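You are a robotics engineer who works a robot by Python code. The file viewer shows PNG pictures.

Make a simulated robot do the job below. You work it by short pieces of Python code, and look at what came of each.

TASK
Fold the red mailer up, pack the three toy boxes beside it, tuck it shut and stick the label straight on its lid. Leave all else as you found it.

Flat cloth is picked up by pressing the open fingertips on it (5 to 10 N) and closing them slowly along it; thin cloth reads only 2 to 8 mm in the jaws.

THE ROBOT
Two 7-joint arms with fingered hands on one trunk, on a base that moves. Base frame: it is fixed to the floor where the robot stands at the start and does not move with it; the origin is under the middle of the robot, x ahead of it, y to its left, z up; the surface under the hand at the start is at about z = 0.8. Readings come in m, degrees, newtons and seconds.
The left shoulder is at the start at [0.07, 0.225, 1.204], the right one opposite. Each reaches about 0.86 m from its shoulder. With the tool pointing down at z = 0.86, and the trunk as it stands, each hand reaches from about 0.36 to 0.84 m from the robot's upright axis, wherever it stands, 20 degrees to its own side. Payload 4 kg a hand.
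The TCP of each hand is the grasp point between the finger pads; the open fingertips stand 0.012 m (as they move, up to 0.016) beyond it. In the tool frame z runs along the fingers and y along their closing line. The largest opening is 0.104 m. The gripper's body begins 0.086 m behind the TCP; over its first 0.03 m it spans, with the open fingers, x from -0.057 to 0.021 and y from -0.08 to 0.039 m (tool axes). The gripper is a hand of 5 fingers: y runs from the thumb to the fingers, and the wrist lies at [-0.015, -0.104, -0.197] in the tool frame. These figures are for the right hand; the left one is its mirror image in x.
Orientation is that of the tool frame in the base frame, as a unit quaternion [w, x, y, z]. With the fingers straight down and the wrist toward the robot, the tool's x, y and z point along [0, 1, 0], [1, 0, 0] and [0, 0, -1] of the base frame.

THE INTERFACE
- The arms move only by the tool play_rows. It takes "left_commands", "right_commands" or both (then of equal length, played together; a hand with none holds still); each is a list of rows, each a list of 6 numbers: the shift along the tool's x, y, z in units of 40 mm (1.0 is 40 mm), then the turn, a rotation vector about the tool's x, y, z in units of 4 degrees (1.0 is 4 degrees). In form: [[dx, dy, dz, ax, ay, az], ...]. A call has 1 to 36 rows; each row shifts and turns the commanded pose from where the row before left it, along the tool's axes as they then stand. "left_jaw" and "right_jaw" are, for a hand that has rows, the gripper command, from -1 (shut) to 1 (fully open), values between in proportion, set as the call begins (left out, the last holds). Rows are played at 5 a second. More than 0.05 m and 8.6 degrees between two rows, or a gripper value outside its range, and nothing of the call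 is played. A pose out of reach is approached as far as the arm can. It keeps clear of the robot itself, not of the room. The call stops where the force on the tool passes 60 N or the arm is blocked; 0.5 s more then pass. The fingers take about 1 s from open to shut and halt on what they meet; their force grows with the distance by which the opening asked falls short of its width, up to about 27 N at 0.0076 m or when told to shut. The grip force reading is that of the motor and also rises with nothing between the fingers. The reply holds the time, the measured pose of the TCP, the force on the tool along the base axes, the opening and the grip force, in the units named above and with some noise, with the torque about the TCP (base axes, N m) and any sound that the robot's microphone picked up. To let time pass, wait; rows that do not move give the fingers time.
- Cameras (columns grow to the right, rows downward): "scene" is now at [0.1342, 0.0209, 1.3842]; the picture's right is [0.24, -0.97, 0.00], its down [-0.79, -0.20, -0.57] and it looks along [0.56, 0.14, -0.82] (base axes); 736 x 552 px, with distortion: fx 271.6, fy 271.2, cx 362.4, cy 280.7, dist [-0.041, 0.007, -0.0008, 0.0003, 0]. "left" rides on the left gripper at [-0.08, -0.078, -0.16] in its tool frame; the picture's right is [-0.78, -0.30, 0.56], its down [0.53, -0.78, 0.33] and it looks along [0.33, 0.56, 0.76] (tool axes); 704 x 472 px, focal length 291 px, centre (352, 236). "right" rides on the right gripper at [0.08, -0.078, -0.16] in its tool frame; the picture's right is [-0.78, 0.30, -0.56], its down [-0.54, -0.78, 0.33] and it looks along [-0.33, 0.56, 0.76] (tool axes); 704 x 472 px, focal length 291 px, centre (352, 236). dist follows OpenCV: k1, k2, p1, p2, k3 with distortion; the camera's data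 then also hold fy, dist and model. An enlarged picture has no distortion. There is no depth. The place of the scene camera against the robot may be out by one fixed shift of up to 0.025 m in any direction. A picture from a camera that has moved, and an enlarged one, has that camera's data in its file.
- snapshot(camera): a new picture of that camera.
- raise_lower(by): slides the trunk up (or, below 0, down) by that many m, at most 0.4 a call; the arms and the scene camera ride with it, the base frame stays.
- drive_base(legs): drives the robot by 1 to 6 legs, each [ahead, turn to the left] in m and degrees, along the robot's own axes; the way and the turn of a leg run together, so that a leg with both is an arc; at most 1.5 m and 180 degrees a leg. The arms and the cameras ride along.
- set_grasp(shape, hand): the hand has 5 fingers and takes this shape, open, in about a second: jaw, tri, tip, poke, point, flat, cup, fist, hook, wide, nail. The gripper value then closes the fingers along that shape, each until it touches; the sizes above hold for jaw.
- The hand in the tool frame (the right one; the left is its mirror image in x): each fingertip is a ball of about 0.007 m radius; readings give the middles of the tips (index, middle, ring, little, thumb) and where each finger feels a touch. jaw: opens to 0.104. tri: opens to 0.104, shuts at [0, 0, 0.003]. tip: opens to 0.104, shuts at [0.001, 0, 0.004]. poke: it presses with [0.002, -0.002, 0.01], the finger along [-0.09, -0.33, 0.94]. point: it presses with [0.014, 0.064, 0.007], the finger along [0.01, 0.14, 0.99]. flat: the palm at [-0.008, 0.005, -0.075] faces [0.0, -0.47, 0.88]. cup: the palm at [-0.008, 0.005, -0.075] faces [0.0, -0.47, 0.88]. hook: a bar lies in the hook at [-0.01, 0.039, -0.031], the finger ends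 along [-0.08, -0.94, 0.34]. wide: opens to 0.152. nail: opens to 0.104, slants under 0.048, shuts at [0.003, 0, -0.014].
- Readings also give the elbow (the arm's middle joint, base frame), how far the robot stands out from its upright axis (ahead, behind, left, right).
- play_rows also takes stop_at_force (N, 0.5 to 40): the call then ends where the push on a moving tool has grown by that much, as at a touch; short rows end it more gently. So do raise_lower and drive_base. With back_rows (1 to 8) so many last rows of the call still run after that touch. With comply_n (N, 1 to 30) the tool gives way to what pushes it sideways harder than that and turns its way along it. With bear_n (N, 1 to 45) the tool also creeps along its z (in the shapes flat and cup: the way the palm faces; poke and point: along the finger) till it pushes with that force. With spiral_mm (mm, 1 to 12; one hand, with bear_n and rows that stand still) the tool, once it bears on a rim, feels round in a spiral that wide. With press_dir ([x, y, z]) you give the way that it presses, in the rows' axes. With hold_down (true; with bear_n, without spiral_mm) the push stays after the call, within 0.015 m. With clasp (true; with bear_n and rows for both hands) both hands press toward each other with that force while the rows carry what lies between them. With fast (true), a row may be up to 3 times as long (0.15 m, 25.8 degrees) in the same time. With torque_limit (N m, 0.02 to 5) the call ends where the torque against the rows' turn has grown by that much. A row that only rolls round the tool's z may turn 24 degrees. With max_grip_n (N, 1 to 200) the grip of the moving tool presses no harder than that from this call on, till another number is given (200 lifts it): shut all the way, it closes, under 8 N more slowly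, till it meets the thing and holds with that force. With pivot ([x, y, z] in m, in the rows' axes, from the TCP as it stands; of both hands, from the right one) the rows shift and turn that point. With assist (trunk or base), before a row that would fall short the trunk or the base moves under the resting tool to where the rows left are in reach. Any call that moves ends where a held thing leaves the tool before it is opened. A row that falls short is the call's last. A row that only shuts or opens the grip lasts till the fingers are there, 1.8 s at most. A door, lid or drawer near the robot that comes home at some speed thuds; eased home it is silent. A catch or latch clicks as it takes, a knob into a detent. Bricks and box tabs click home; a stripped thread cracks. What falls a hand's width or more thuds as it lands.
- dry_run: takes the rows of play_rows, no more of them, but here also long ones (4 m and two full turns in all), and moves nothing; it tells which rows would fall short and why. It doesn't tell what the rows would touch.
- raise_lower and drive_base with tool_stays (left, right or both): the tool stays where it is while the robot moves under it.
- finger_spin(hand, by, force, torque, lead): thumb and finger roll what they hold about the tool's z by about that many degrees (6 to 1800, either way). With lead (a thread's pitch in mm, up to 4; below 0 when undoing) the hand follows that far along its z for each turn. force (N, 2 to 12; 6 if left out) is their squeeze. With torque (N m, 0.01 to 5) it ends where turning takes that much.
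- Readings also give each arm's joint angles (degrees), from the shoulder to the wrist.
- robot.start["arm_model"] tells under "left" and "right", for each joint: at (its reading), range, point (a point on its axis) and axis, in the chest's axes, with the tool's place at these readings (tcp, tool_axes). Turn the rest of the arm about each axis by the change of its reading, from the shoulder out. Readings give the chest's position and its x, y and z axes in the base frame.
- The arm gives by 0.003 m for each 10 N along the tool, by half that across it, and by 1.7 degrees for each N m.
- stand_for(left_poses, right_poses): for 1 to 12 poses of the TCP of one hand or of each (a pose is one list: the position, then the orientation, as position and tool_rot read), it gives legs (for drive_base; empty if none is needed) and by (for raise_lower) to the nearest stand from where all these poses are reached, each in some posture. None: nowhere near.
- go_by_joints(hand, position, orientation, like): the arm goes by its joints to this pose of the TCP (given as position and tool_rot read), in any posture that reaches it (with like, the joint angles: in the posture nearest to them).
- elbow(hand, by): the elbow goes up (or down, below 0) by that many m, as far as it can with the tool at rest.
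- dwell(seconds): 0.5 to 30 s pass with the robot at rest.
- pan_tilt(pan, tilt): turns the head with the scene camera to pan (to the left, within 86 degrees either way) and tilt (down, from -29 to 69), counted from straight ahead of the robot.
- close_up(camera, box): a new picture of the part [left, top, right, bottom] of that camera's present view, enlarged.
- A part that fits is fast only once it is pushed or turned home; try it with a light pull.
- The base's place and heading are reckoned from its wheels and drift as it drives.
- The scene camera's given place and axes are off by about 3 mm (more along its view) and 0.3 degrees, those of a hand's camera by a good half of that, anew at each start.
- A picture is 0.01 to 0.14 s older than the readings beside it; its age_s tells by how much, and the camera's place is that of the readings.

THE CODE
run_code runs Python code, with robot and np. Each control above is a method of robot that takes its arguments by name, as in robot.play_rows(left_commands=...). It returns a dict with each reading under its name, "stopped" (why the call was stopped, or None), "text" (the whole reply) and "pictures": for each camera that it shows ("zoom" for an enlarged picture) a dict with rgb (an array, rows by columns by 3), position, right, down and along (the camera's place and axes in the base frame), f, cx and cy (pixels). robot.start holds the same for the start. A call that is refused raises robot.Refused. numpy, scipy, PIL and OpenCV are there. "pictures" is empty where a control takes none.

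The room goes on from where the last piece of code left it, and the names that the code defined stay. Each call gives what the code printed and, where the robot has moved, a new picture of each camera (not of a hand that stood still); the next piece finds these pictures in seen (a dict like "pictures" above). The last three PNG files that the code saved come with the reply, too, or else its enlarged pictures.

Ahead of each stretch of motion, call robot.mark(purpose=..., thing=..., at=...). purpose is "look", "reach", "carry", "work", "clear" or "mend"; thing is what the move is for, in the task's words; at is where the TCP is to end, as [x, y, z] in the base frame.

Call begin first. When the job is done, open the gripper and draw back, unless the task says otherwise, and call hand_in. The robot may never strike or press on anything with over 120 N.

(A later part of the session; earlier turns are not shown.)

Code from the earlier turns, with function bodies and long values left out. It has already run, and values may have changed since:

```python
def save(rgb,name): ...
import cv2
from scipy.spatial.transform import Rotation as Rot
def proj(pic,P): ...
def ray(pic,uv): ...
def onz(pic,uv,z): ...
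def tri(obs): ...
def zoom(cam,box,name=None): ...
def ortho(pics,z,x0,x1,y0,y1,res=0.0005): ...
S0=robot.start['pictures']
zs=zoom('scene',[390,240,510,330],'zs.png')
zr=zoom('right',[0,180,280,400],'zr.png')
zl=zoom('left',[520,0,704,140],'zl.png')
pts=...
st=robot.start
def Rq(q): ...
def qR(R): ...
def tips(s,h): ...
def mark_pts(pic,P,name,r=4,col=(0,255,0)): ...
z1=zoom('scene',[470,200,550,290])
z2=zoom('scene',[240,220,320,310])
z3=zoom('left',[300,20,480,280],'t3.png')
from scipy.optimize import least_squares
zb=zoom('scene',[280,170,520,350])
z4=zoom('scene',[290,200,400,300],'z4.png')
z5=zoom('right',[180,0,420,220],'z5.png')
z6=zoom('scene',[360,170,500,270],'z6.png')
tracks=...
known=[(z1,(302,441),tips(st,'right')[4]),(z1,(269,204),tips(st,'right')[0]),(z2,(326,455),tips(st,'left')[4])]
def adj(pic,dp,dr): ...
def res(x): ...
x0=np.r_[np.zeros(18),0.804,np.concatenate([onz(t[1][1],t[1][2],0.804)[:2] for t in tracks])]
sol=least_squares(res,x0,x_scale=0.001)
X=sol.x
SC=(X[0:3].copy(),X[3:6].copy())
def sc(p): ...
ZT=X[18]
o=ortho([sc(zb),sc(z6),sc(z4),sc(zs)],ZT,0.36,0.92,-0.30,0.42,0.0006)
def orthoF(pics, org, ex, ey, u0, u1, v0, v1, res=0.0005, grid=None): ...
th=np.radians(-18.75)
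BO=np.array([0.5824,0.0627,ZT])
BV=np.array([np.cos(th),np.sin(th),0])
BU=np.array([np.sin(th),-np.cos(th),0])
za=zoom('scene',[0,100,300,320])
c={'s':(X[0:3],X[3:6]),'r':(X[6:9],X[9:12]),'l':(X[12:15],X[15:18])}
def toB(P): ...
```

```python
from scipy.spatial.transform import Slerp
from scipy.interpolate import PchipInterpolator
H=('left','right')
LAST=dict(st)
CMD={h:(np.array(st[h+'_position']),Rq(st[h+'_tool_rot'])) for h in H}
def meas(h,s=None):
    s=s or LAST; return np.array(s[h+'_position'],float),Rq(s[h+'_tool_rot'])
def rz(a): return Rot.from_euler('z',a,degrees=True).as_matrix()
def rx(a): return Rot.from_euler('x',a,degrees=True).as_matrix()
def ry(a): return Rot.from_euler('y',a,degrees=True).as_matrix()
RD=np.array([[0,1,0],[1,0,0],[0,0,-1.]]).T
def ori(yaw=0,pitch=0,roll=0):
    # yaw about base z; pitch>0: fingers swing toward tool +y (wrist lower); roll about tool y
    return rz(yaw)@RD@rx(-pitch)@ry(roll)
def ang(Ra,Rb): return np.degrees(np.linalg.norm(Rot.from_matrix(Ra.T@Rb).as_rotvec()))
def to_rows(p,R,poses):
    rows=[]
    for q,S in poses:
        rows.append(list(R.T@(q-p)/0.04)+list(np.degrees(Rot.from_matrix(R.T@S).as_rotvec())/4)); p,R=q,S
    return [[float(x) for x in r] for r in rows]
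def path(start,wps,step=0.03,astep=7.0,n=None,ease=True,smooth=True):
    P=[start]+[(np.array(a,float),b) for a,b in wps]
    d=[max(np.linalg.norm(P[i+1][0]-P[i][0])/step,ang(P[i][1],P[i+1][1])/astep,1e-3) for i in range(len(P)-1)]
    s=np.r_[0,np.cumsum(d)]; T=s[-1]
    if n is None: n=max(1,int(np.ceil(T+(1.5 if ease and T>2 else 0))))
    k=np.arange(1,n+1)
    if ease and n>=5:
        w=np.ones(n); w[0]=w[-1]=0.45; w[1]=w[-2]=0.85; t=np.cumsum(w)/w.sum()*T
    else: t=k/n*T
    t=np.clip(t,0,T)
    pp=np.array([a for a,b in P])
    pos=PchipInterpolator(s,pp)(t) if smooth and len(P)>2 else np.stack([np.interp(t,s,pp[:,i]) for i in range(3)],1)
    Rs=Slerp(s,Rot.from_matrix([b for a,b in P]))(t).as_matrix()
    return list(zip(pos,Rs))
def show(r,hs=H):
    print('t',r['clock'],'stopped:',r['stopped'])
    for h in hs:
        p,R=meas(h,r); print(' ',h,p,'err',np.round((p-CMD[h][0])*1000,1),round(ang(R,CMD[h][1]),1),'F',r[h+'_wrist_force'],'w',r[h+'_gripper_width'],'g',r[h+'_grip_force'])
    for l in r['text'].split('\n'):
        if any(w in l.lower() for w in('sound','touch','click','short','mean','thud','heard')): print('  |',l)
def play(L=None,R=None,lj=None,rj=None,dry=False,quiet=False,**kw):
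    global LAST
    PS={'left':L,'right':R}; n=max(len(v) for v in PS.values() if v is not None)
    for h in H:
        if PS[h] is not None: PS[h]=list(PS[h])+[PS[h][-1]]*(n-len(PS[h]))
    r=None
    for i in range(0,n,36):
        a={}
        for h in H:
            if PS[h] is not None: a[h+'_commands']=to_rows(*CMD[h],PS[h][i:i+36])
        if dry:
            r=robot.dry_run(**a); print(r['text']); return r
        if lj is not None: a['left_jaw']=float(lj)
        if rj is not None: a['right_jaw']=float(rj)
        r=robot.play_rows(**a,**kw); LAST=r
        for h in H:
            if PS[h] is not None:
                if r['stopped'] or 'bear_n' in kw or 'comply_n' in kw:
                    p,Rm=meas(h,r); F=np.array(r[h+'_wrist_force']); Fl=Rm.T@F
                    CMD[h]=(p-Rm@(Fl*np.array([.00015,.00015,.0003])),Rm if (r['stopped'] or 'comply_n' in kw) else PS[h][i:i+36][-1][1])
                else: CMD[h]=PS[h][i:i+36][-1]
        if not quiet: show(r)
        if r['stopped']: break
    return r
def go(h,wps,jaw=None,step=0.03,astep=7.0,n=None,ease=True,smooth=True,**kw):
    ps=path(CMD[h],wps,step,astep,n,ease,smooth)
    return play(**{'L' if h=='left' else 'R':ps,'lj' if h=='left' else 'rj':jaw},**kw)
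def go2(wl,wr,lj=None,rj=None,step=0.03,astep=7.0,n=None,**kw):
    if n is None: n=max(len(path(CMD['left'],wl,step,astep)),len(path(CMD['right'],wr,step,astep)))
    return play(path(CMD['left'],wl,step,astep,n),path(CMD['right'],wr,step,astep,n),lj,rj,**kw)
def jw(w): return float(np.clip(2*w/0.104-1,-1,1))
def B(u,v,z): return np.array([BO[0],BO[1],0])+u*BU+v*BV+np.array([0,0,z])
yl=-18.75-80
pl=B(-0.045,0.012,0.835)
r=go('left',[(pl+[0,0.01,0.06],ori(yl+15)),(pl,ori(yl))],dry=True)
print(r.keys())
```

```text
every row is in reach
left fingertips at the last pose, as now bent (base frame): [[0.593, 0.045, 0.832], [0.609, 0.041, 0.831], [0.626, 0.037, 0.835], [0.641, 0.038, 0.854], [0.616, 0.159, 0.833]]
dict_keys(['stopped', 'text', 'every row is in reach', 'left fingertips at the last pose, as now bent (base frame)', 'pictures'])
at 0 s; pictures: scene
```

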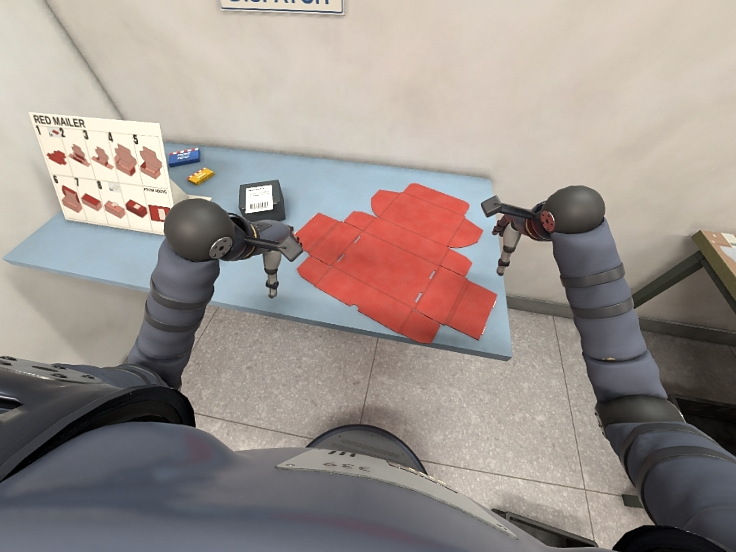

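```python
robot.mark(purpose='reach',thing='red mailer (press on its base)',at=[float(x) for x in B(-0.045,0.012,0.816)])
r=go('left',[(pl+[0,0.01,0.06],ori(yl+15)),(pl,ori(yl))])
r=go('left',[(B(-0.045,0.012,0.808),ori(yl))],step=0.004,ease=False,stop_at_force=4)
print(r['text'])
print(tips(r,'left'))
```

```text
t 3.7 stopped: None
  left [0.6075 0.1027 0.8336] err [-0.7  1.2 -1.4] 0.3 F [0.0, -0.2, -0.1] w 0.104 g 0.0
  right [ 0.5838 -0.1833  0.9371] err [ 0.2 -0.1 -0.3] 0.0 F [-0.4, -0.1, 0.8] w 0.1033 g 0.1
t 5.7 stopped: stopped in row 7 (left hand): the force on the tool changed by as much as was asked; the commanded pose now lies on the row's line, as far along as the tool got
  left [0.6072 0.1006 0.8149] err [ 0.  -0.1  0.3] 0.0 F [0.2, -0.9, 0.9] w 0.1038 g 0.1
  right [ 0.5836 -0.1832  0.9372] err [ 0.   0.  -0.2] 0.0 F [0.3, 0.4, -0.2] w 0.1033 g 0.1
  | left_touch: [-, [0.008, 0.0624, 0.012], -, -, -]
clock: 5.7
left_position: [0.6072, 0.1006, 0.8149]
left_tool_rot: [0.002, 0.997, -0.075, 0.001]
left_wrist_force: [0.2, -0.9, 0.9]
left_wrist_torque: [-0.04, 0.0, 0.0]
left_gripper_width: 0.1038
left_grip_force: 0.1
left_shape: jaw
left_fingertips: [[-0.0061, 0.0584, 0.0024], [0.0111, 0.0597, 0.0039], [0.0284, 0.0592, -0.0006], [0.0435, 0.0571, -0.0194], [-0.0007, -0.059, 0.0022]]
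left_touch: [-, [0.008, 0.0624, 0.012], -, -, -]
left_joint angles: [52.1, 11.8, -35.0, 48.6, 70.7, -86.7, -82.6]
left_elbow: [0.3387, 0.2818, 1.0152]
right_position: [0.5836, -0.1832, 0.9372]
right_tool_rot: [0.0, 0.707, 0.707, 0.001]
right_wrist_force: [0.3, 0.4, -0.2]
right_wrist_torque: [0.0, 0.0, 0.01]
right_gripper_width: 0.1033
right_grip_force: 0.1
right_shape: jaw
right_fingertips: [[0.0058, 0.0576, 0.0031], [-0.0107, 0.0585, 0.004], [-0.0271, 0.0587, -0.0009], [-0.0426, 0.0569, -0.0189], [0.0001, -0.0593, 0.0027]]
right_joint angles: [36.1, 24.0, -26.7, 106.7, 20.9, -94.3, 30.7]
right_elbow: [0.2647, -0.3513, 0.9664]
left joints allow a turn about the tool's z of: [20.0, -160.0]
trunk travel left (down, up): [-0.699, 0.241]
robot x, y, heading: [-0.0, -0.0021, -0.2]
stands out: [0.686, 0.27, 0.356, 0.425]
chest position: [0.0001, -0.0004, 1.2041]
chest axes: [[1.0, 0.0, 0.0], [0.0, 1.0, 0.0], [0.0, 0.0, 1.0]]
head pan, tilt: [14.0, 54.9]
stopped in row 7 (left hand): the force on the tool changed by as much as was asked; the commanded pose now lies on the row's line, as far along as the tool got
[[0.5924 0.0438 0.8127]
 [0.6093 0.0399 0.8113]
 [0.6264 0.0378 0.8158]
 [0.6416 0.0377 0.8346]
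 [0.6153 0.159  0.8125]]
at 6 s; pictures: scene, left
```

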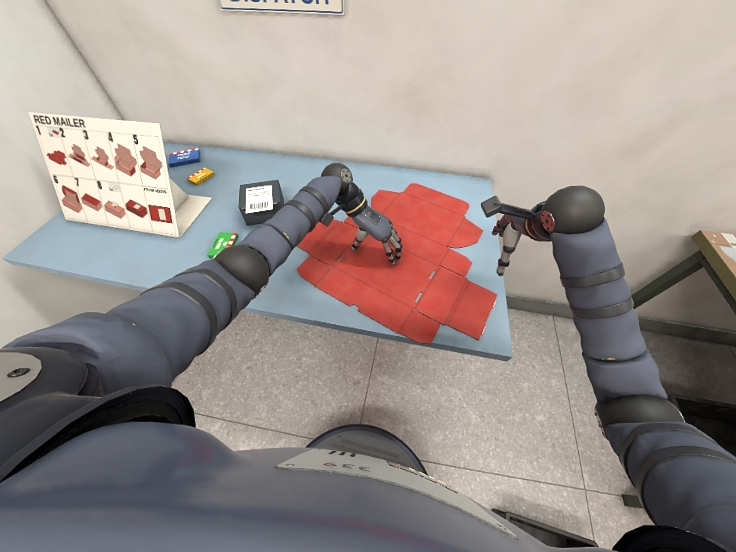

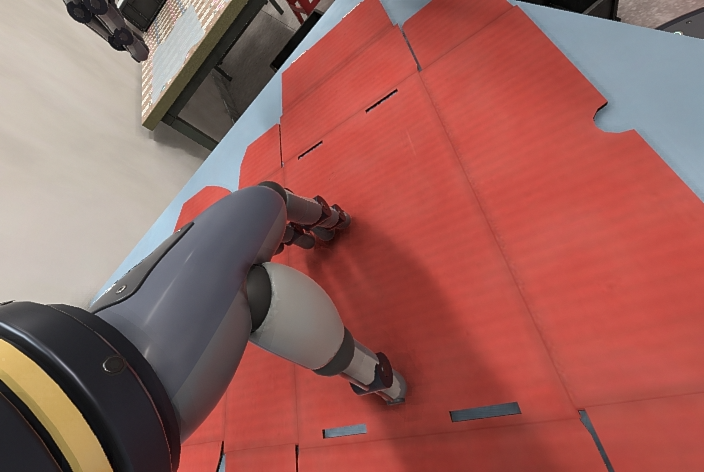

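```python
z7=zoom('scene',[340,215,420,275]); mark_pts(sc(z7),tips(r,'left'),'t1.png')
z8=zoom('scene',[160,130,300,270],'t2.png')
z9=zoom('left',[280,60,560,440],'t3.png')
```

```text
at 6 s; pictures: t1.png, t2.png, t3.png
```

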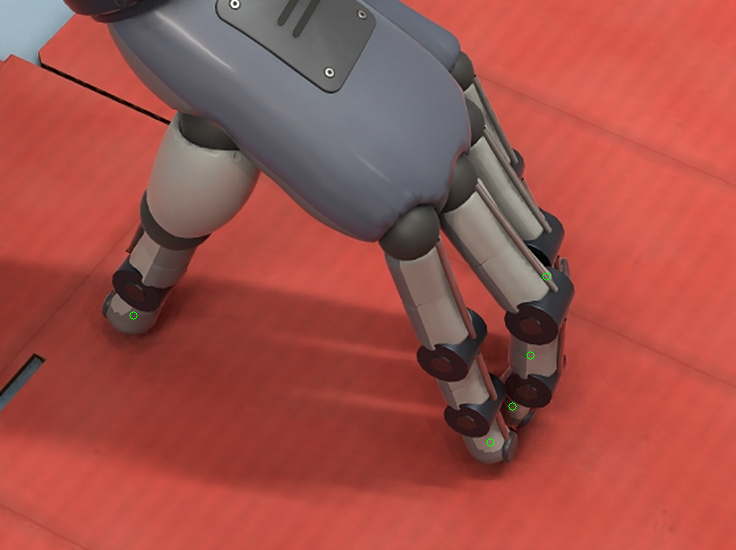

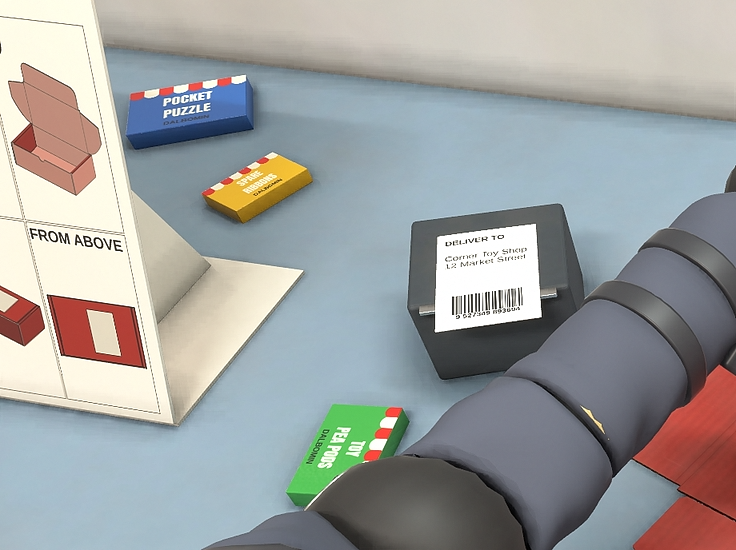

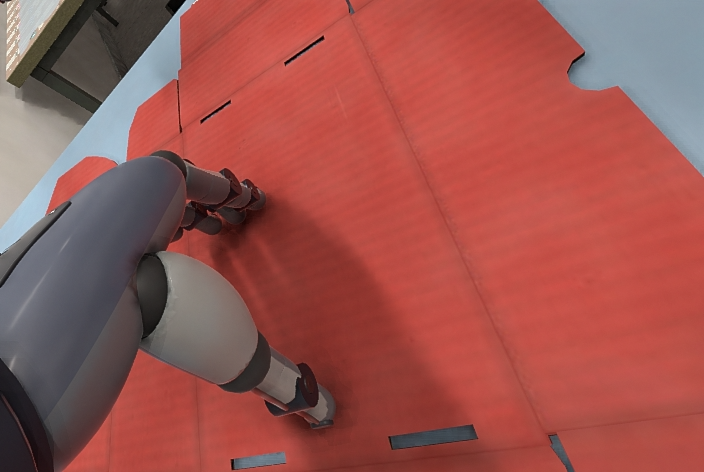

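```python
def adjc(pic,dp,dr):
    M=np.stack([pic['right'],pic['down'],pic['along']],1); return adj(pic,M@dp,M@dr)
tr2=[list(t) for t in tracks]
for i,uv in zip(range(8),[(201,124),(200,119),(231,105),(230,100),(286,66),(284,61),(324,41),(324,36)]): tr2[i].append(('l',z9,uv))
for a,b in [((448,197),(232,471)),((456,200),(231,459)),((417,233),(286,464)),((424,237),(285,452)),((360,295),(391,450)),((368,298),(388,436)),((325,336),(478,438)),((332,339),(473,425))]:
    tr2.append([('s',z4,a),('l',z9,b)])
tl=tips(LAST,'left')
known2=known+[(z7,(131,313),tl[4]),(z7,(489,442),tl[0])]
def fix(n,pic,x):
    if n=='s': return adjc(adj(pic,x[0:3],np.zeros(3)),np.zeros(3),x[3:6])
    o=6 if n=='r' else 12
    return adjc(pic,x[o:o+3],x[o+3:o+6])
def res(x):
    out=[]
    for i,t in enumerate(tr2):
        P=[x[19+2*i],x[20+2*i],x[18]]
        for n,pic,uv in t: out+=list((proj(fix(n,pic,x),P)[0]-uv)/1.5)
    for pic,uv,P in known2: out+=list((proj(fix('s',pic,x),P)[0]-uv)/4)
    out+=list(x[0:3]/0.02)+list(x[3:6]/0.004)+list(x[6:9]/0.002)+list(x[9:12]/0.003)+list(x[12:15]/0.002)+list(x[15:18]/0.003)+[(x[18]-0.803)/0.0005]
    return np.array(out)
x0=np.r_[np.zeros(18),0.803,np.concatenate([onz(t[1][1],t[1][2],0.803)[:2] for t in tr2])]
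sol=least_squares(res,x0,x_scale=0.001,loss='soft_l1'); X=sol.x
print(X[:18].reshape(6,3),X[18],np.sqrt(np.mean(sol.fun**2)))
print(sol.fun[-29:])
def sc(p): return fix('s',p,X)
def cal(cam,p): return fix(cam[0],p,X)
def zm(cam,box,name=None): return cal(cam,zoom(cam,box,name))
ZT=0.803
Pt=X[19:].reshape(-1,2)
sl=np.r_[Pt[:8],Pt[-8:]]; cen=sl.mean(0); dd=Pt[:8].mean(0)-Pt[-8:].mean(0)
print(cen,np.linalg.norm(dd),np.degrees(np.arctan2(dd[1],dd[0]))+90)
def setB(x,y,a):
    global BO,BU,BV,BA
    BA=a; t=np.radians(a); BO=np.array([x,y,ZT]); BV=np.array([np.cos(t),np.sin(t),0]); BU=np.array([np.sin(t),-np.cos(t),0])
setB(cen[0],cen[1],np.degrees(np.arctan2(dd[1],dd[0]))+90)
for p in Pt: print(np.round(toB(np.r_[p,0.803])[:2]*1000,1),end=' ')
save(orthoF([sc(zb),sc(z6),sc(z4),sc(zs)],BO,BU,BV,-0.32,0.32,-0.2,0.42,0.0005,0.05),'o.png')
```

```text
[[-0.0103 -0.004  -0.    ]
 [ 0.0028  0.0043 -0.    ]
 [-0.0002 -0.0026  0.0041]
 [ 0.      0.0003  0.0013]
 [-0.0009 -0.0007 -0.    ]
 [-0.0012  0.0028  0.0007]] 0.8030117172667387 0.42249005135287926
[-0.2101 -0.5137  0.6398 -0.0784  0.8968 -0.7903  0.8596  0.8297  0.5633  0.2481 -0.517  -0.1994 -0.0017  0.7079  1.0774 -0.001  -0.0959 -1.2901  2.0506
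  0.0072  0.0928  0.4399 -0.4663 -0.359  -0.0122 -0.4072  0.92    0.2211  0.0234]
[0.5866 0.0636] 0.23922367118667526 -18.665895571838078
[117.3  58.2] [121.9  58.5] [117.3  25.7] [121.7  25.8] [117.4 -25.6] [122.  -25.5] [117.4 -58.5] [121.9 -58.4] [182.9 281.3] [114.5 312.2] [-115.   312.3] [197.3 139.1] [287.   73.6] [-287.6   73.3] [-197.9  139.1] [-205.4   80. ] [-123.6 -157.4] [-172.6 -152.3] [-184.4  280.5] [-122.3   57.9] [-117.2   58.1] [-122.   26.] [-117.3   25.6] [-122.   -25.4] [-117.2  -25.5] [-121.6  -58.4] [-117.4  -58.3]
at 6 s; pictures: o.png
```

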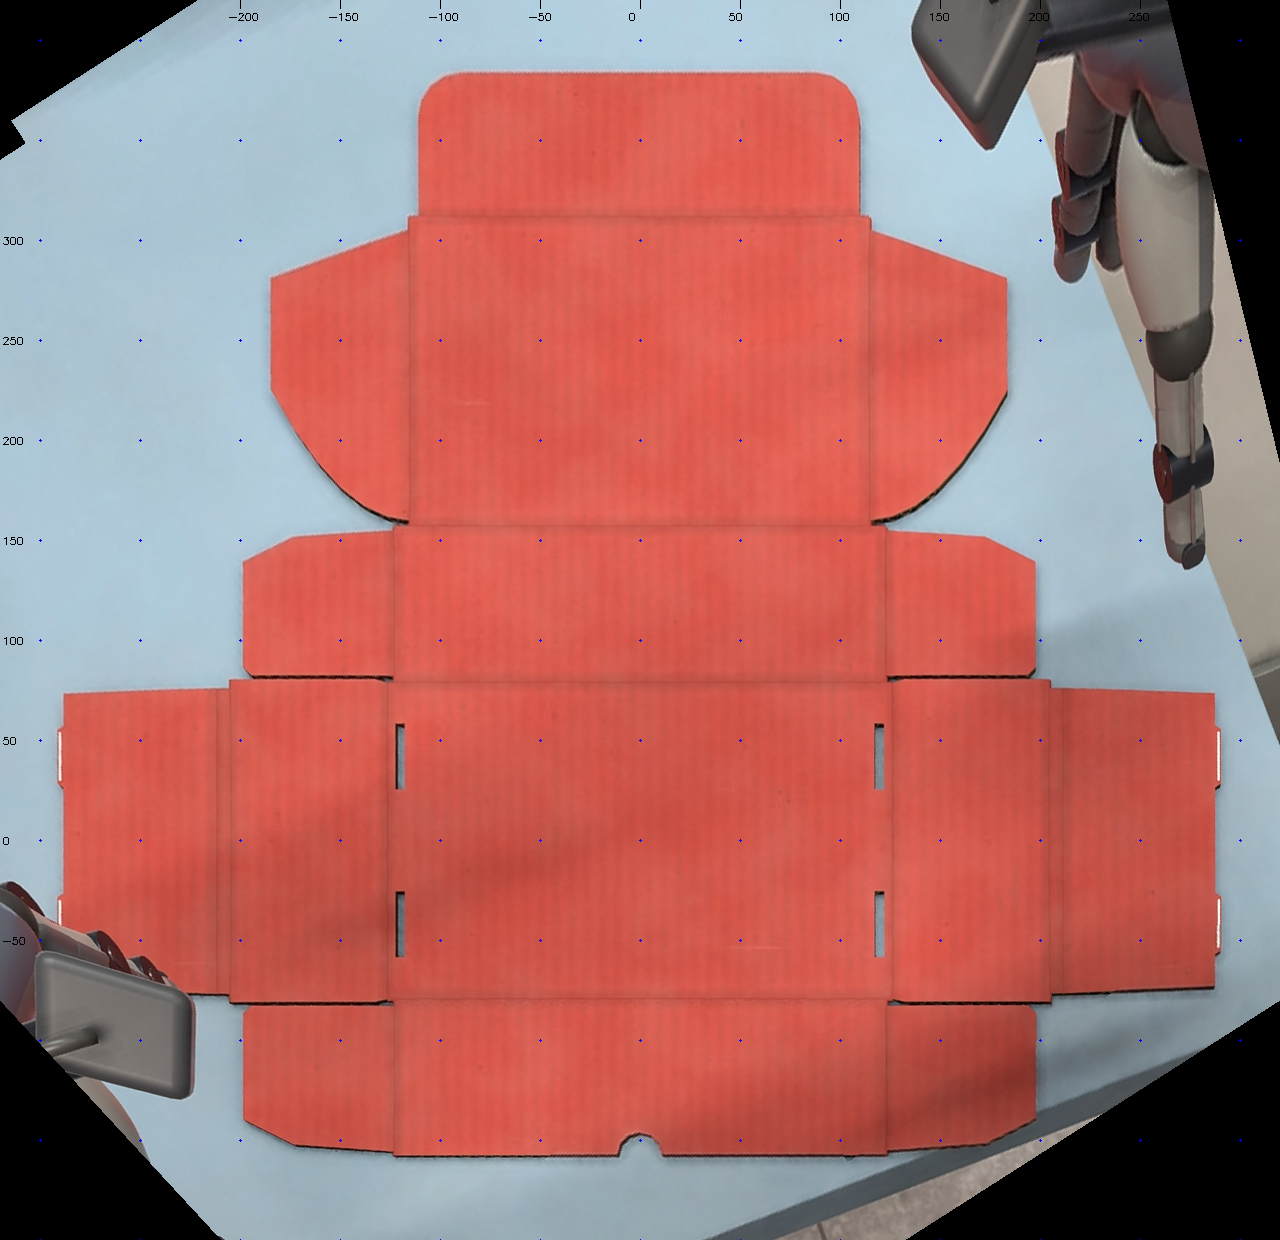

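```python
p0,R0=CMD['left']; b0=toB(p0); print(b0)
oldB=(BO.copy(),BA)
setB(0.575,-0.02,0.0)
pe=B(b0[0],b0[1],p0[2]); Re=ori(yl-oldB[1],0.7)
robot.mark(purpose='work',thing='red mailer (slide it square and hold it down)',at=[float(x) for x in pe])
ps=[(p0,ori(yl,0.7))]*4+path((p0,ori(yl,0.7)),[(pe,Re)],step=0.012,astep=3)
r=play(L=ps,bear_n=10,hold_down=True)
print(r['left_touch'],r['left_wrist_torque'],r['left_fingertips'])
```

```text
[-0.0418  0.0076  0.8146]
t 8.8 stopped: None
  left [0.584  0.0244 0.8123] err [0.2 0.6 2.8] 0.8 F [1.2, 3.6, 9.3] w 0.0956 g 0.0
  right [ 0.5831 -0.1827  0.9378] err [-0.5  0.5  0.4] 0.0 F [0.5, 0.0, -0.9] w 0.1033 g 0.1
  | left_touch: [-, [0.0095, 0.0625, 0.0109], -, -, [-0.001, -0.0586, 0.0073]]
[None, [0.0095, 0.0625, 0.0109], None, None, [-0.001, -0.0586, 0.0073]] [-0.46, -0.17, 0.14] [[-0.0061, 0.0584, 0.0024], [0.0129, 0.0599, 0.0045], [0.0284, 0.0592, -0.0006], [0.0435, 0.0571, -0.0194], [-0.0012, -0.059, 0.001]]
at 9 s; pictures: scene, left
```

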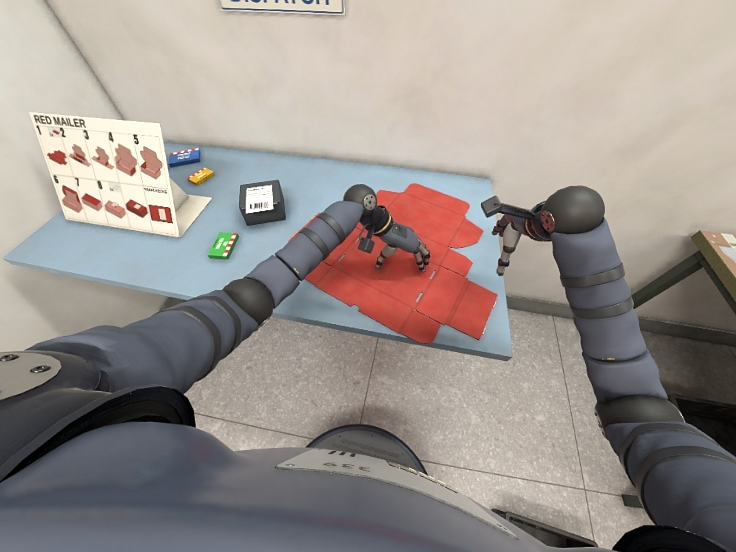

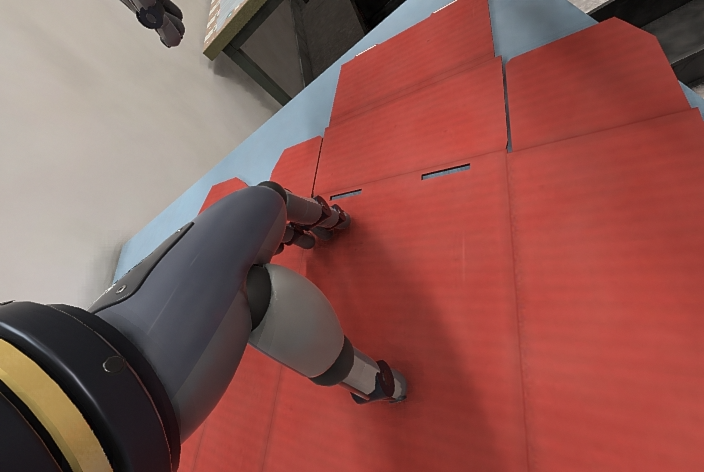

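```python
setB(oldB[0][0],oldB[0][1],oldB[1])
robot.mark(purpose='reach',thing='front wall of the red mailer',at=[float(x) for x in B(0.06,-0.15,0.83)])
r=robot.set_grasp(shape='nail',hand='right'); LAST=r
print(r['right_fingertips'],r['right_gripper_width'])
zb2=zm('scene',[280,170,520,350])
save(orthoF([zb2],BO,BU,BV,-0.32,0.32,-0.2,0.42,0.0007,0.05),'o.png')
```

```text
[[-0.0006, 0.0573, 0.003], [-0.0089, -0.0035, -0.0416], [-0.0257, -0.0073, -0.052], [-0.0366, -0.0094, -0.0569], [0.0001, -0.0593, 0.0027]] 0.0977
at 10 s; pictures: scene, right, o.png
```

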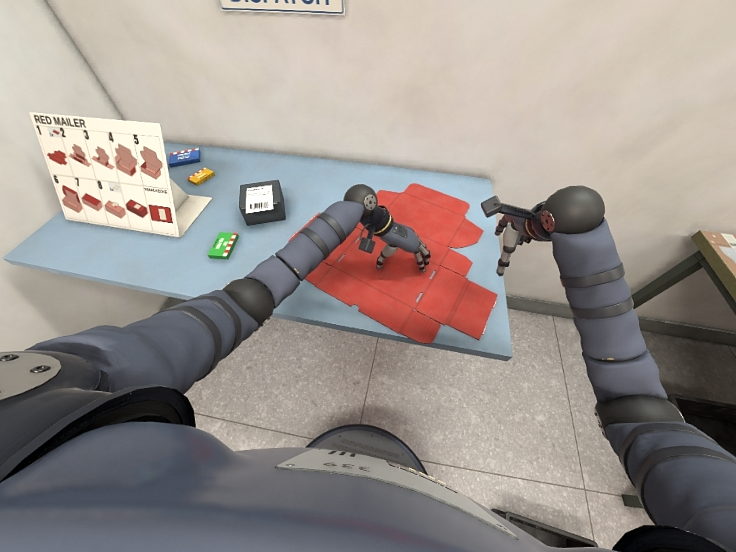

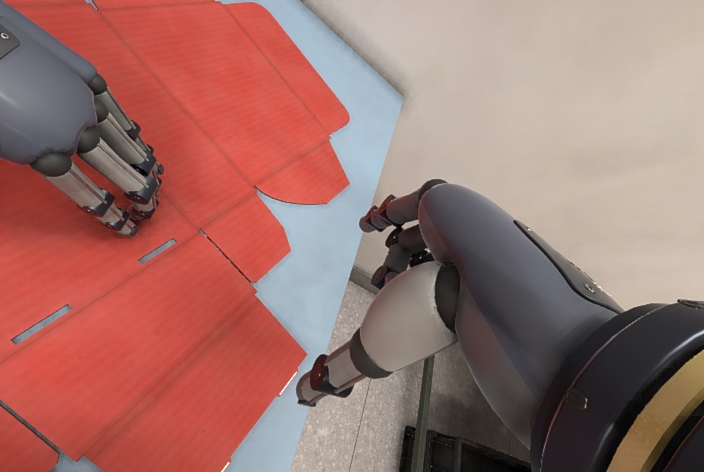

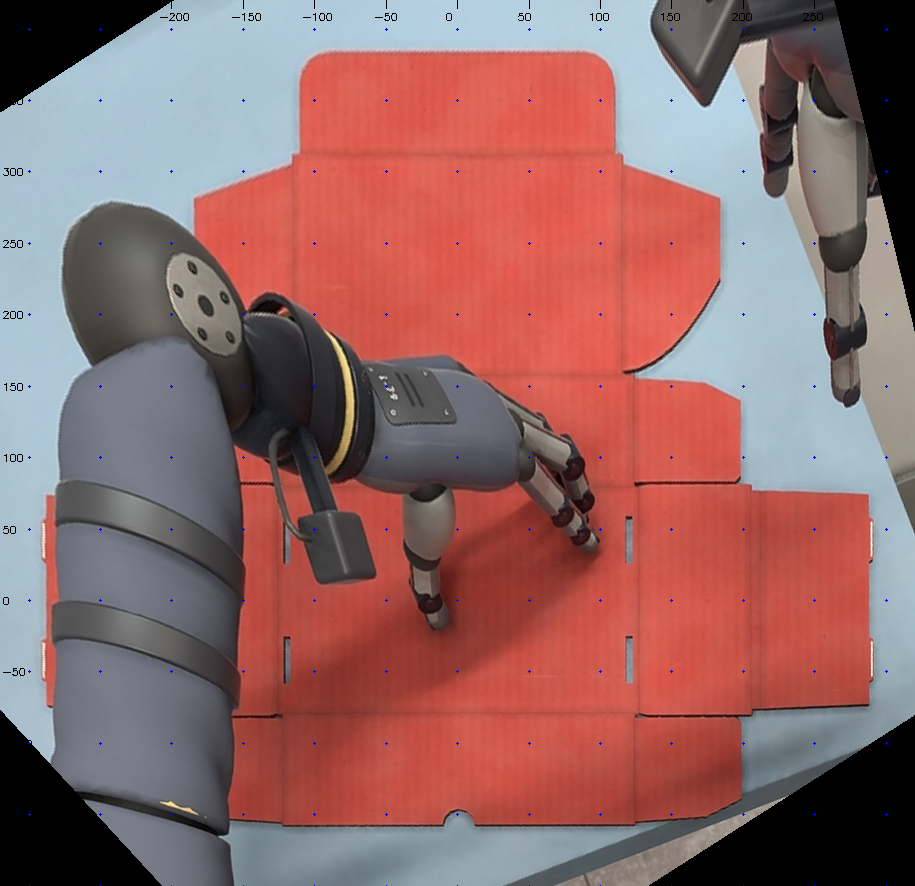

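```python
yl=BA-80
wl=[(CMD['left'][0]+[0,0.004,0.014],ori(-82,1)),(B(-0.03,0.018,0.826),ori(yl+3,1.8)),(B(-0.035,0.018,0.818),ori(yl,1.8))]
wr=[(B(0.13,-0.13,0.91),ori(BA+6,8)),(B(0.045,-0.150,0.845),ori(BA,15))]
r=go2(wl,wr,dry=True)
```

```text
every row is in reach
left fingertips at the last pose, as now bent (base frame): [[0.598, 0.033, 0.814], [0.615, 0.029, 0.813], [0.632, 0.026, 0.817], [0.647, 0.027, 0.835], [0.622, 0.145, 0.811]]
right fingertips at the last pose, as now bent (base frame): [[0.482, 0.051, 0.858], [0.41, 0.066, 0.889], [0.401, 0.052, 0.896], [0.394, 0.042, 0.903], [0.374, 0.087, 0.827]]
at 12 s; pictures: scene
```

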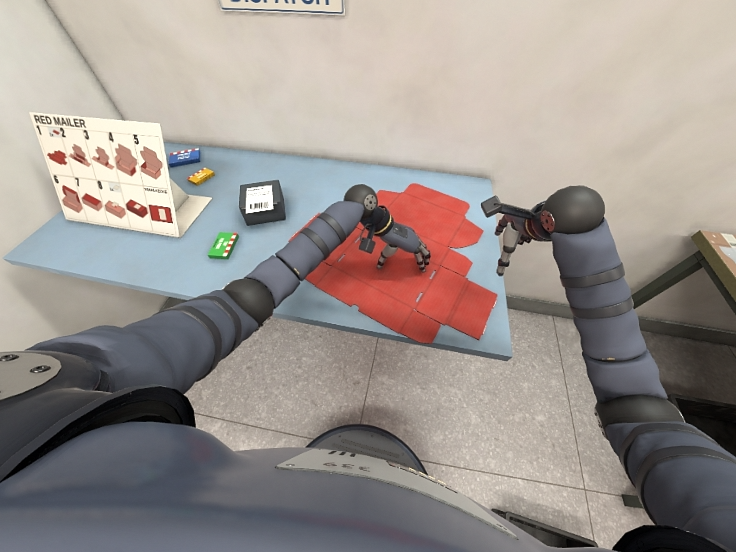

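```python
r=go2(wl,wr,rj=jw(0.03))
robot.mark(purpose='work',thing='red mailer (hold its base down)',at=[float(x) for x in B(-0.035,0.018,0.812)])
r=play(L=[CMD['left']]*5,bear_n=14,hold_down=True)
print(r['left_wrist_torque'],r['right_fingertips'],r['right_joint angles'])
print([toB(t) for t in tips(r,'right')])
a=zm('right',[280,200,440,380],'n1.png')
uv=proj(cal('left',robot.snapshot(camera='left')['pictures']['left']),tips(r,'right')[[0,4]]); print(uv)
m=uv.mean(0)
try: b=zm('left',[max(0,m[0]-60),max(0,m[1]-50),min(704,m[0]+60),min(472,m[1]+50)],'n2.png')
except Exception as e: print(e)
```

```text
t 17.3 stopped: None
  left [0.6125 0.0887 0.8133] err [-2.3 -2.3 -4.7] 0.3 F [-0.2, 0.2, 0.5] w 0.1038 g 0.1
  right [0.4286 0.0689 0.845 ] err [-1.5 -0.   0. ] 0.1 F [0.7, 0.5, -0.3] w 0.0298 g 0.1
t 18.8 stopped: None
  left [0.6135 0.0883 0.8117] err [-0.1  0.4  4.4] 0.6 F [-0.9, 1.9, 14.5] w 0.1026 g 0.1
  right [0.4268 0.0691 0.8466] err [-3.3  0.2  1.6] 0.2 F [0.1, -0.2, 0.2] w 0.0298 g 0.1
  | left_mean force: [-0.92, 0.86, 10.99]
  | left_touch: [-, [0.0076, 0.061, 0.0108], -, -, [0.0012, -0.0612, 0.0067]]
  | right_mean force: [0.03, -0.08, -0.11]
[-0.11, -0.04, 0.03] [[0.0023, 0.0221, -0.0138], [-0.0088, -0.004, -0.0471], [-0.0247, -0.0064, -0.0546], [-0.037, -0.0077, -0.062], [0.0021, -0.0235, -0.0157]] [27.7, -2.9, -73.3, 101.7, -28.3, -110.4, 79.3]
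[array([ 0.0435, -0.1354,  0.8657]), array([ 0.0546, -0.1692,  0.8911]), array([ 0.0705, -0.1735,  0.8977]), array([ 0.0828, -0.1766,  0.9045]), array([ 0.0438, -0.1799,  0.8556])]
[[554.3773 -14.363 ]
 [682.8434 -77.7064]]
at 19 s; pictures: scene, right, left, n1.png, n2.png
```

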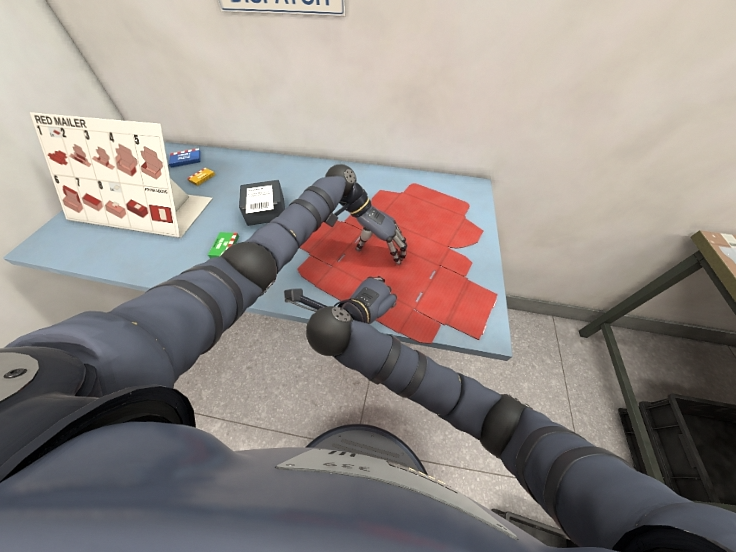

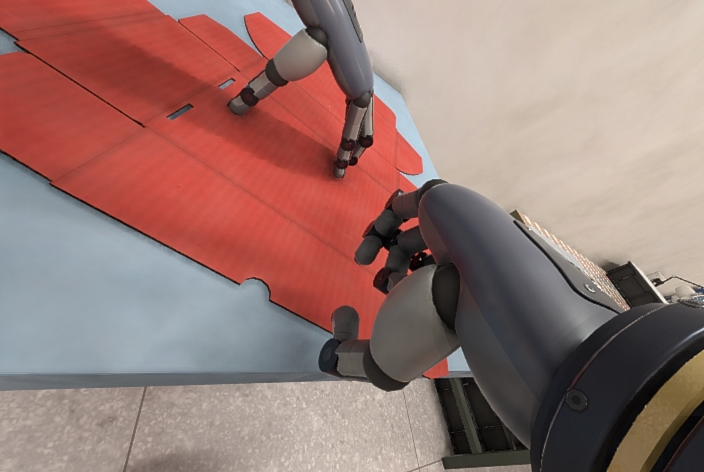

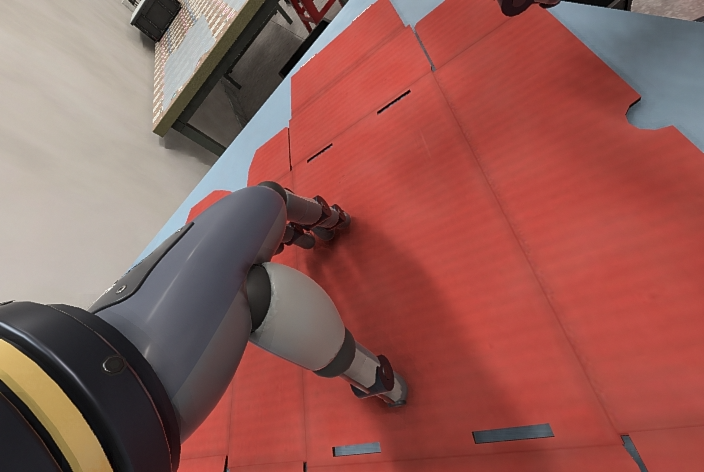

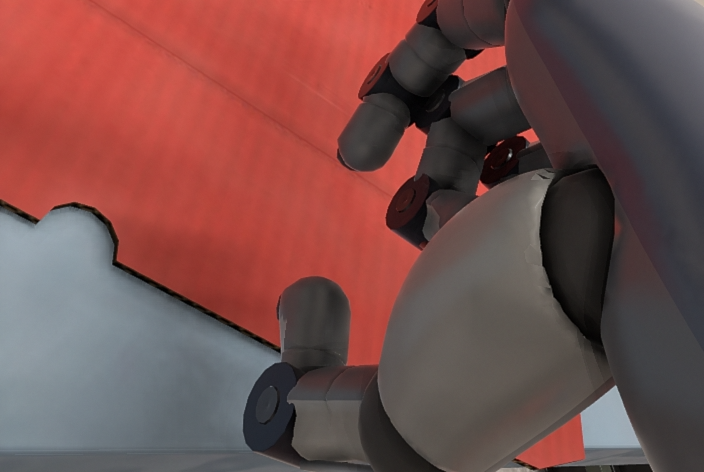

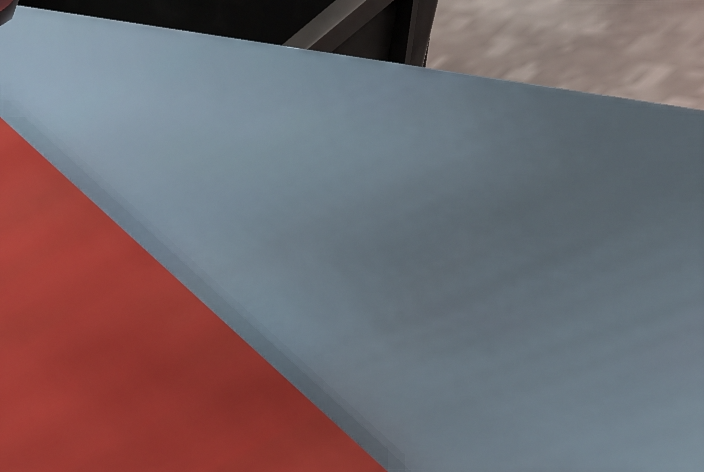

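```python
def onplane(pic,uv,p0,n):
    o,d=ray(pic,uv); return o+d*((np.asarray(p0)-o)@n)/(d@n)
p,R=meas('right')
def tool_pt(pic,uv,x): return R.T@(onplane(pic,uv,p+R[:,0]*x,R[:,0])-p)
for nm,uv,x in [('thumb tip',(315,310),0.002),('thumb IP face',(268,405),0.011),('thumb MCP',(410,420),0.002),('index tip',(366,143),0.002),('index DIP face',(374,76),0.011),('index PIP face',(428,10),0.013)]:
    print(nm,tool_pt(a,uv,x))
mark_pts(a,tips(LAST,'right'),'n1.png')
b=zm('right',[305,295,375,385],'n2.png')
print(LAST['text'])
```

```text
thumb tip [ 0.002  -0.0193 -0.0113]
thumb IP face [ 0.011  -0.0439 -0.0221]
thumb MCP [ 0.002  -0.0435 -0.0531]
index tip [ 0.002   0.0264 -0.0093]
index DIP face [ 0.011   0.0378 -0.019 ]
index PIP face [ 0.013   0.0478 -0.0384]
clock: 18.8
left_position: [0.6135, 0.0883, 0.8117]
left_tool_rot: [0.018, 0.997, -0.076, 0.003]
left_wrist_force: [-0.9, 1.9, 14.5]
left_mean force: [-0.92, 0.86, 10.99]
left_still pressing with: 14
left_wrist_torque: [-0.11, -0.04, 0.03]
left_gripper_width: 0.1026
left_grip_force: 0.1
left_shape: jaw
left_fingertips: [[-0.0061, 0.0584, 0.0024], [0.0105, 0.059, 0.0037], [0.0284, 0.0592, -0.0006], [0.0435, 0.0571, -0.0194], [0.0, -0.06, 0.0019]]
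left_touch: [-, [0.0076, 0.061, 0.0108], -, -, [0.0012, -0.0612, 0.0067]]
left_joint angles: [53.5, 9.4, -34.2, 43.6, 71.0, -85.3, -85.3]
left_elbow: [0.3412, 0.2666, 1.0227]
right_position: [0.4268, 0.0691, 0.8466]
right_tool_rot: [0.107, 0.805, 0.579, 0.076]
right_wrist_force: [0.1, -0.2, 0.2]
right_mean force: [0.03, -0.08, -0.11]
right_wrist_torque: [-0.01, -0.03, -0.01]
right_gripper_width: 0.0298
right_grip_force: 0.1
right_shape: nail
right_fingertips: [[0.0023, 0.0221, -0.0138], [-0.0088, -0.004, -0.0471], [-0.0247, -0.0064, -0.0546], [-0.037, -0.0077, -0.062], [0.0021, -0.0235, -0.0157]]
right_joint angles: [27.7, -2.9, -73.3, 101.7, -28.3, -110.4, 79.3]
right_elbow: [0.2266, -0.1899, 0.9166]
left joints allow a turn about the tool's z of: [10.0, -110.0]
trunk travel left (down, up): [-0.699, 0.241]
robot x, y, heading: [-0.0, -0.0021, -0.2]
stands out: [0.69, 0.27, 0.342, 0.308]
chest position: [-0.0016, -0.0005, 1.2042]
chest axes: [[1.0, 0.0002, 0.002], [-0.0002, 1.0, -0.0002], [-0.002, 0.0002, 1.0]]
head pan, tilt: [14.0, 54.9]
at 19 s; pictures: n1.png, n2.png
```

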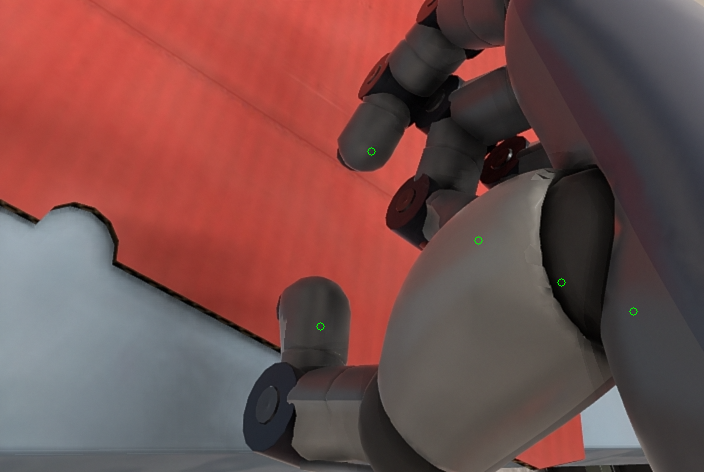

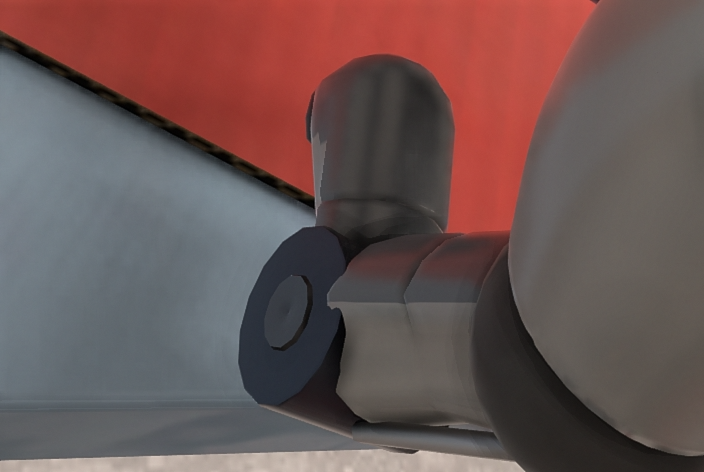

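```python
TH=np.array([0.0021,-0.0235,-0.0157])
def at(P,R,off): return (np.asarray(P)-R@off,R)
Rf=ori(BA,11)
robot.mark(purpose='reach',thing='front wall of the red mailer',at=[float(x) for x in at(B(0.045,-0.172,0.808),Rf,TH)[0]])
r=go('right',[at(B(0.045,-0.173,0.819),Rf,TH)],step=0.015)
r=go('right',[at(B(0.045,-0.172,0.803),Rf,TH)],step=0.002,ease=False,stop_at_force=2.5)
print(r.get('right_touch'),r['right_fingertips'],r['right_joint angles'])
print([toB(t) for t in tips(r,'right')[[0,4]]])
b=zm('right',[305,285,385,385],'n2.png')
```

```text
t 20.9 stopped: None
  left [0.6132 0.0904 0.8114] err [-0.4  2.5  4.1] 0.6 F [-1.1, 3.2, 13.8] w 0.0981 g 0.1
  right [0.4302 0.066  0.8088] err [-2.1  0.   0.7] 0.3 F [0.2, -0.6, -0.8] w 0.0298 g 0.0
  | left_touch: [-, [0.0082, 0.0621, 0.011], -, -, [-0.0009, -0.0619, 0.0065]]
t 23.0 stopped: stopped in row 8 (right hand): the force on the tool changed by as much as was asked; the commanded pose now lies on the row's line, as far along as the tool got
  left [0.6134 0.0908 0.8118] err [-0.2  2.9  4.5] 0.5 F [-0.9, 3.6, 13.6] w 0.0969 g 0.0
  right [0.4317 0.0672 0.7982] err [-0.  -0.   0.5] 0.0 F [0.2, -0.1, 1.6] w 0.0297 g 0.0
  | left_touch: [-, [0.0086, 0.0625, 0.0123], -, -, [-0.0019, -0.0628, 0.0074]]
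  | right_touch: [-, -, -, -, [0.0, -0.0459, -0.0114]]
[None, None, None, None, [0.0, -0.0459, -0.0114]] [[0.0023, 0.0221, -0.0138], [-0.0088, -0.004, -0.0471], [-0.0247, -0.0064, -0.0546], [-0.037, -0.0077, -0.062], [0.0021, -0.0235, -0.0157]] [26.6, -1.0, -73.0, 96.3, -23.7, -104.3, 83.4]
[array([ 0.0437, -0.1288,  0.816 ]), array([ 0.044 , -0.174 ,  0.8091])]
at 23 s; pictures: scene, right, left, n2.png
```

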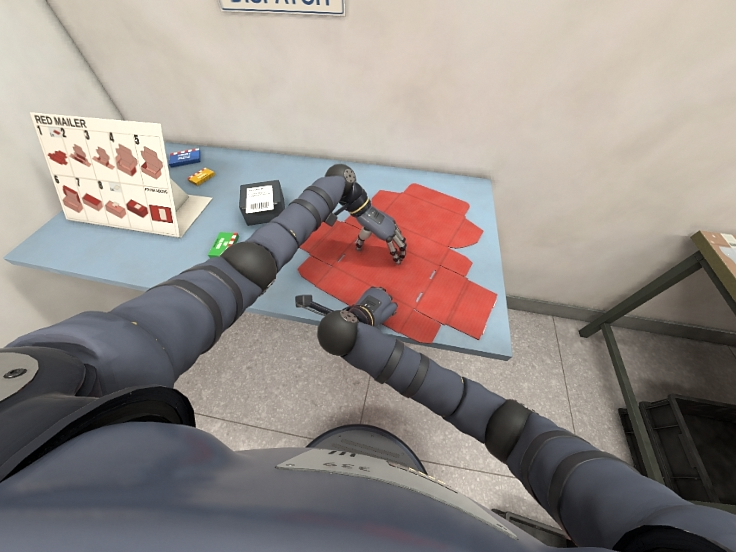

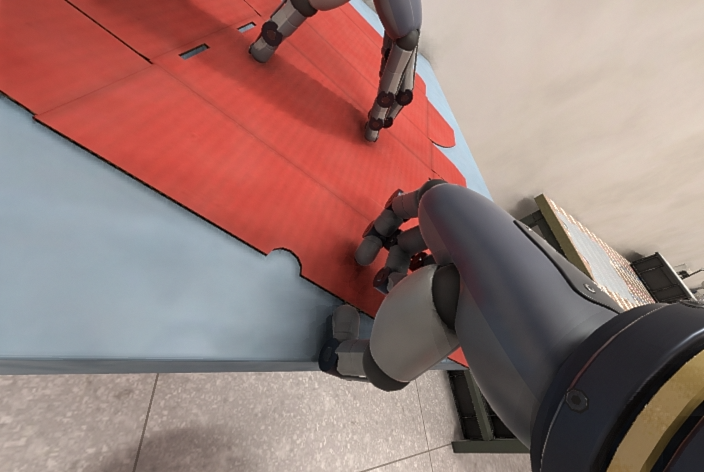

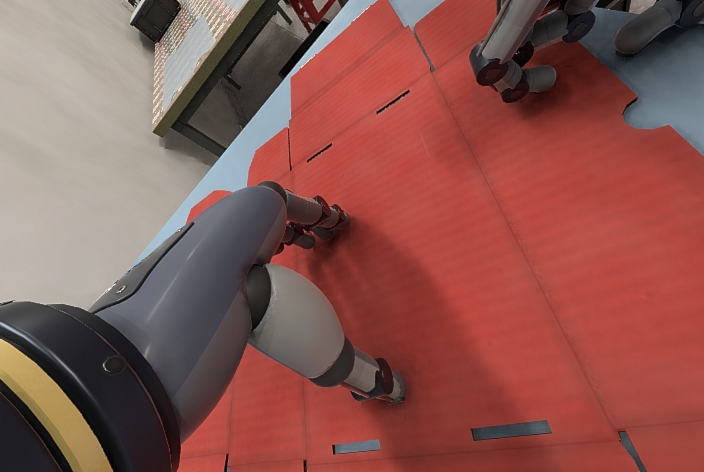

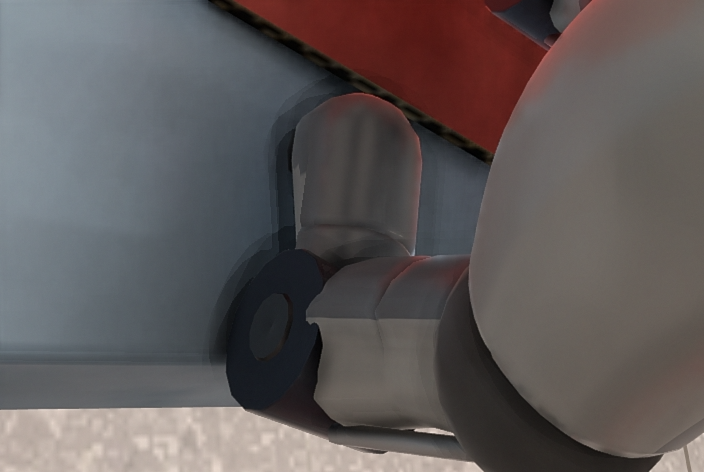

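```python
b=zm('left',[590,0,690,70],'n2.png')
b2=zm('left',[470,30,570,110],'n1.png')
```

```text
at 26 s; pictures: n2.png, n1.png
```

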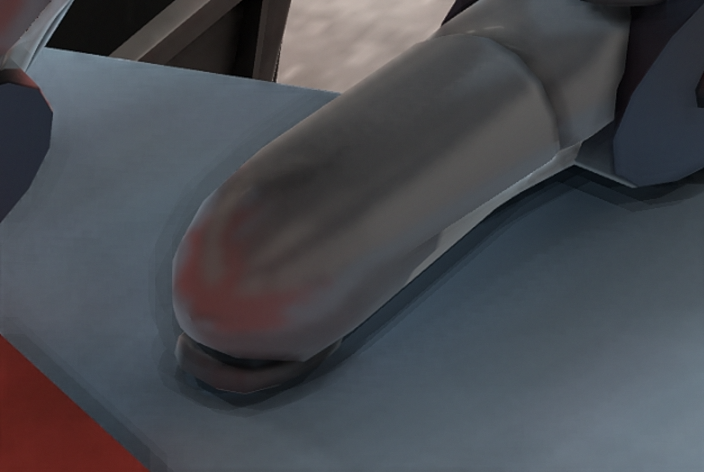

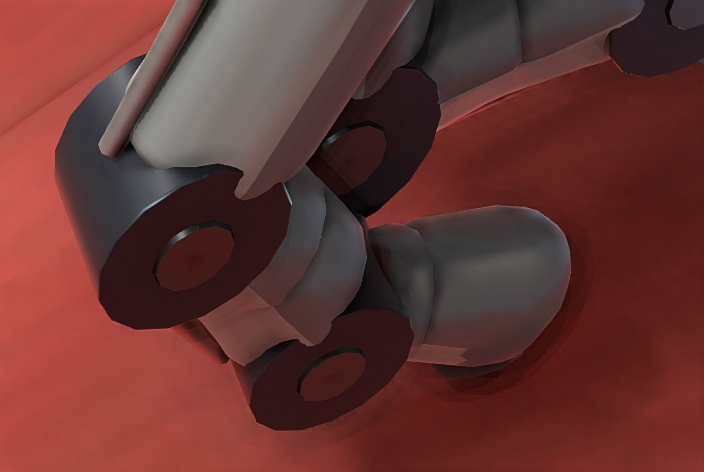

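```python
Rf=ori(BA,8)
def tipB(h,i,s=None): return toB(tips(s or LAST,h)[i])
robot.mark(purpose='work',thing='front wall of the red mailer (lift and fold)',at=[float(x) for x in at(B(0.045,-0.045,0.87),Rf,TH)[0]])
r=go('right',[at(B(0.044,-0.170,0.8086),Rf,TH),at(B(0.044,-0.156,0.8086),Rf,TH)],step=0.002,astep=1.5,ease=False,stop_at_force=4)
print(r.get('right_touch'),r['right_fingertips'][4],tipB('right',4))
b=zm('left',[560,0,704,110],'n2.png')
```

```text
t 27.8 stopped: stopped in row 8 (right hand): the force on the tool changed by as much as was asked; the commanded pose now lies on the row's line, as far along as the tool got
  left [0.6122 0.0886 0.8122] err [-1.4  0.7  4.9] 0.5 F [0.0, 0.5, 12.9] w 0.0948 g 0.0
  right [0.4385 0.0623 0.7969] err [-0.  -0.1 -0.2] 0.0 F [-0.3, -0.4, -0.7] w 0.0297 g 0.1
  | left_touch: [-, [0.008, 0.0613, 0.0122], -, -, [-0.0031, -0.0647, 0.0074]]
  | right_touch: [-, -, -, -, [-0.0004, -0.0193, -0.0077]]
[None, None, None, None, [-0.0004, -0.0193, -0.0077]] [0.0021, -0.0235, -0.0157] [ 0.0466 -0.1654  0.8091]
at 28 s; pictures: scene, right, n2.png
```

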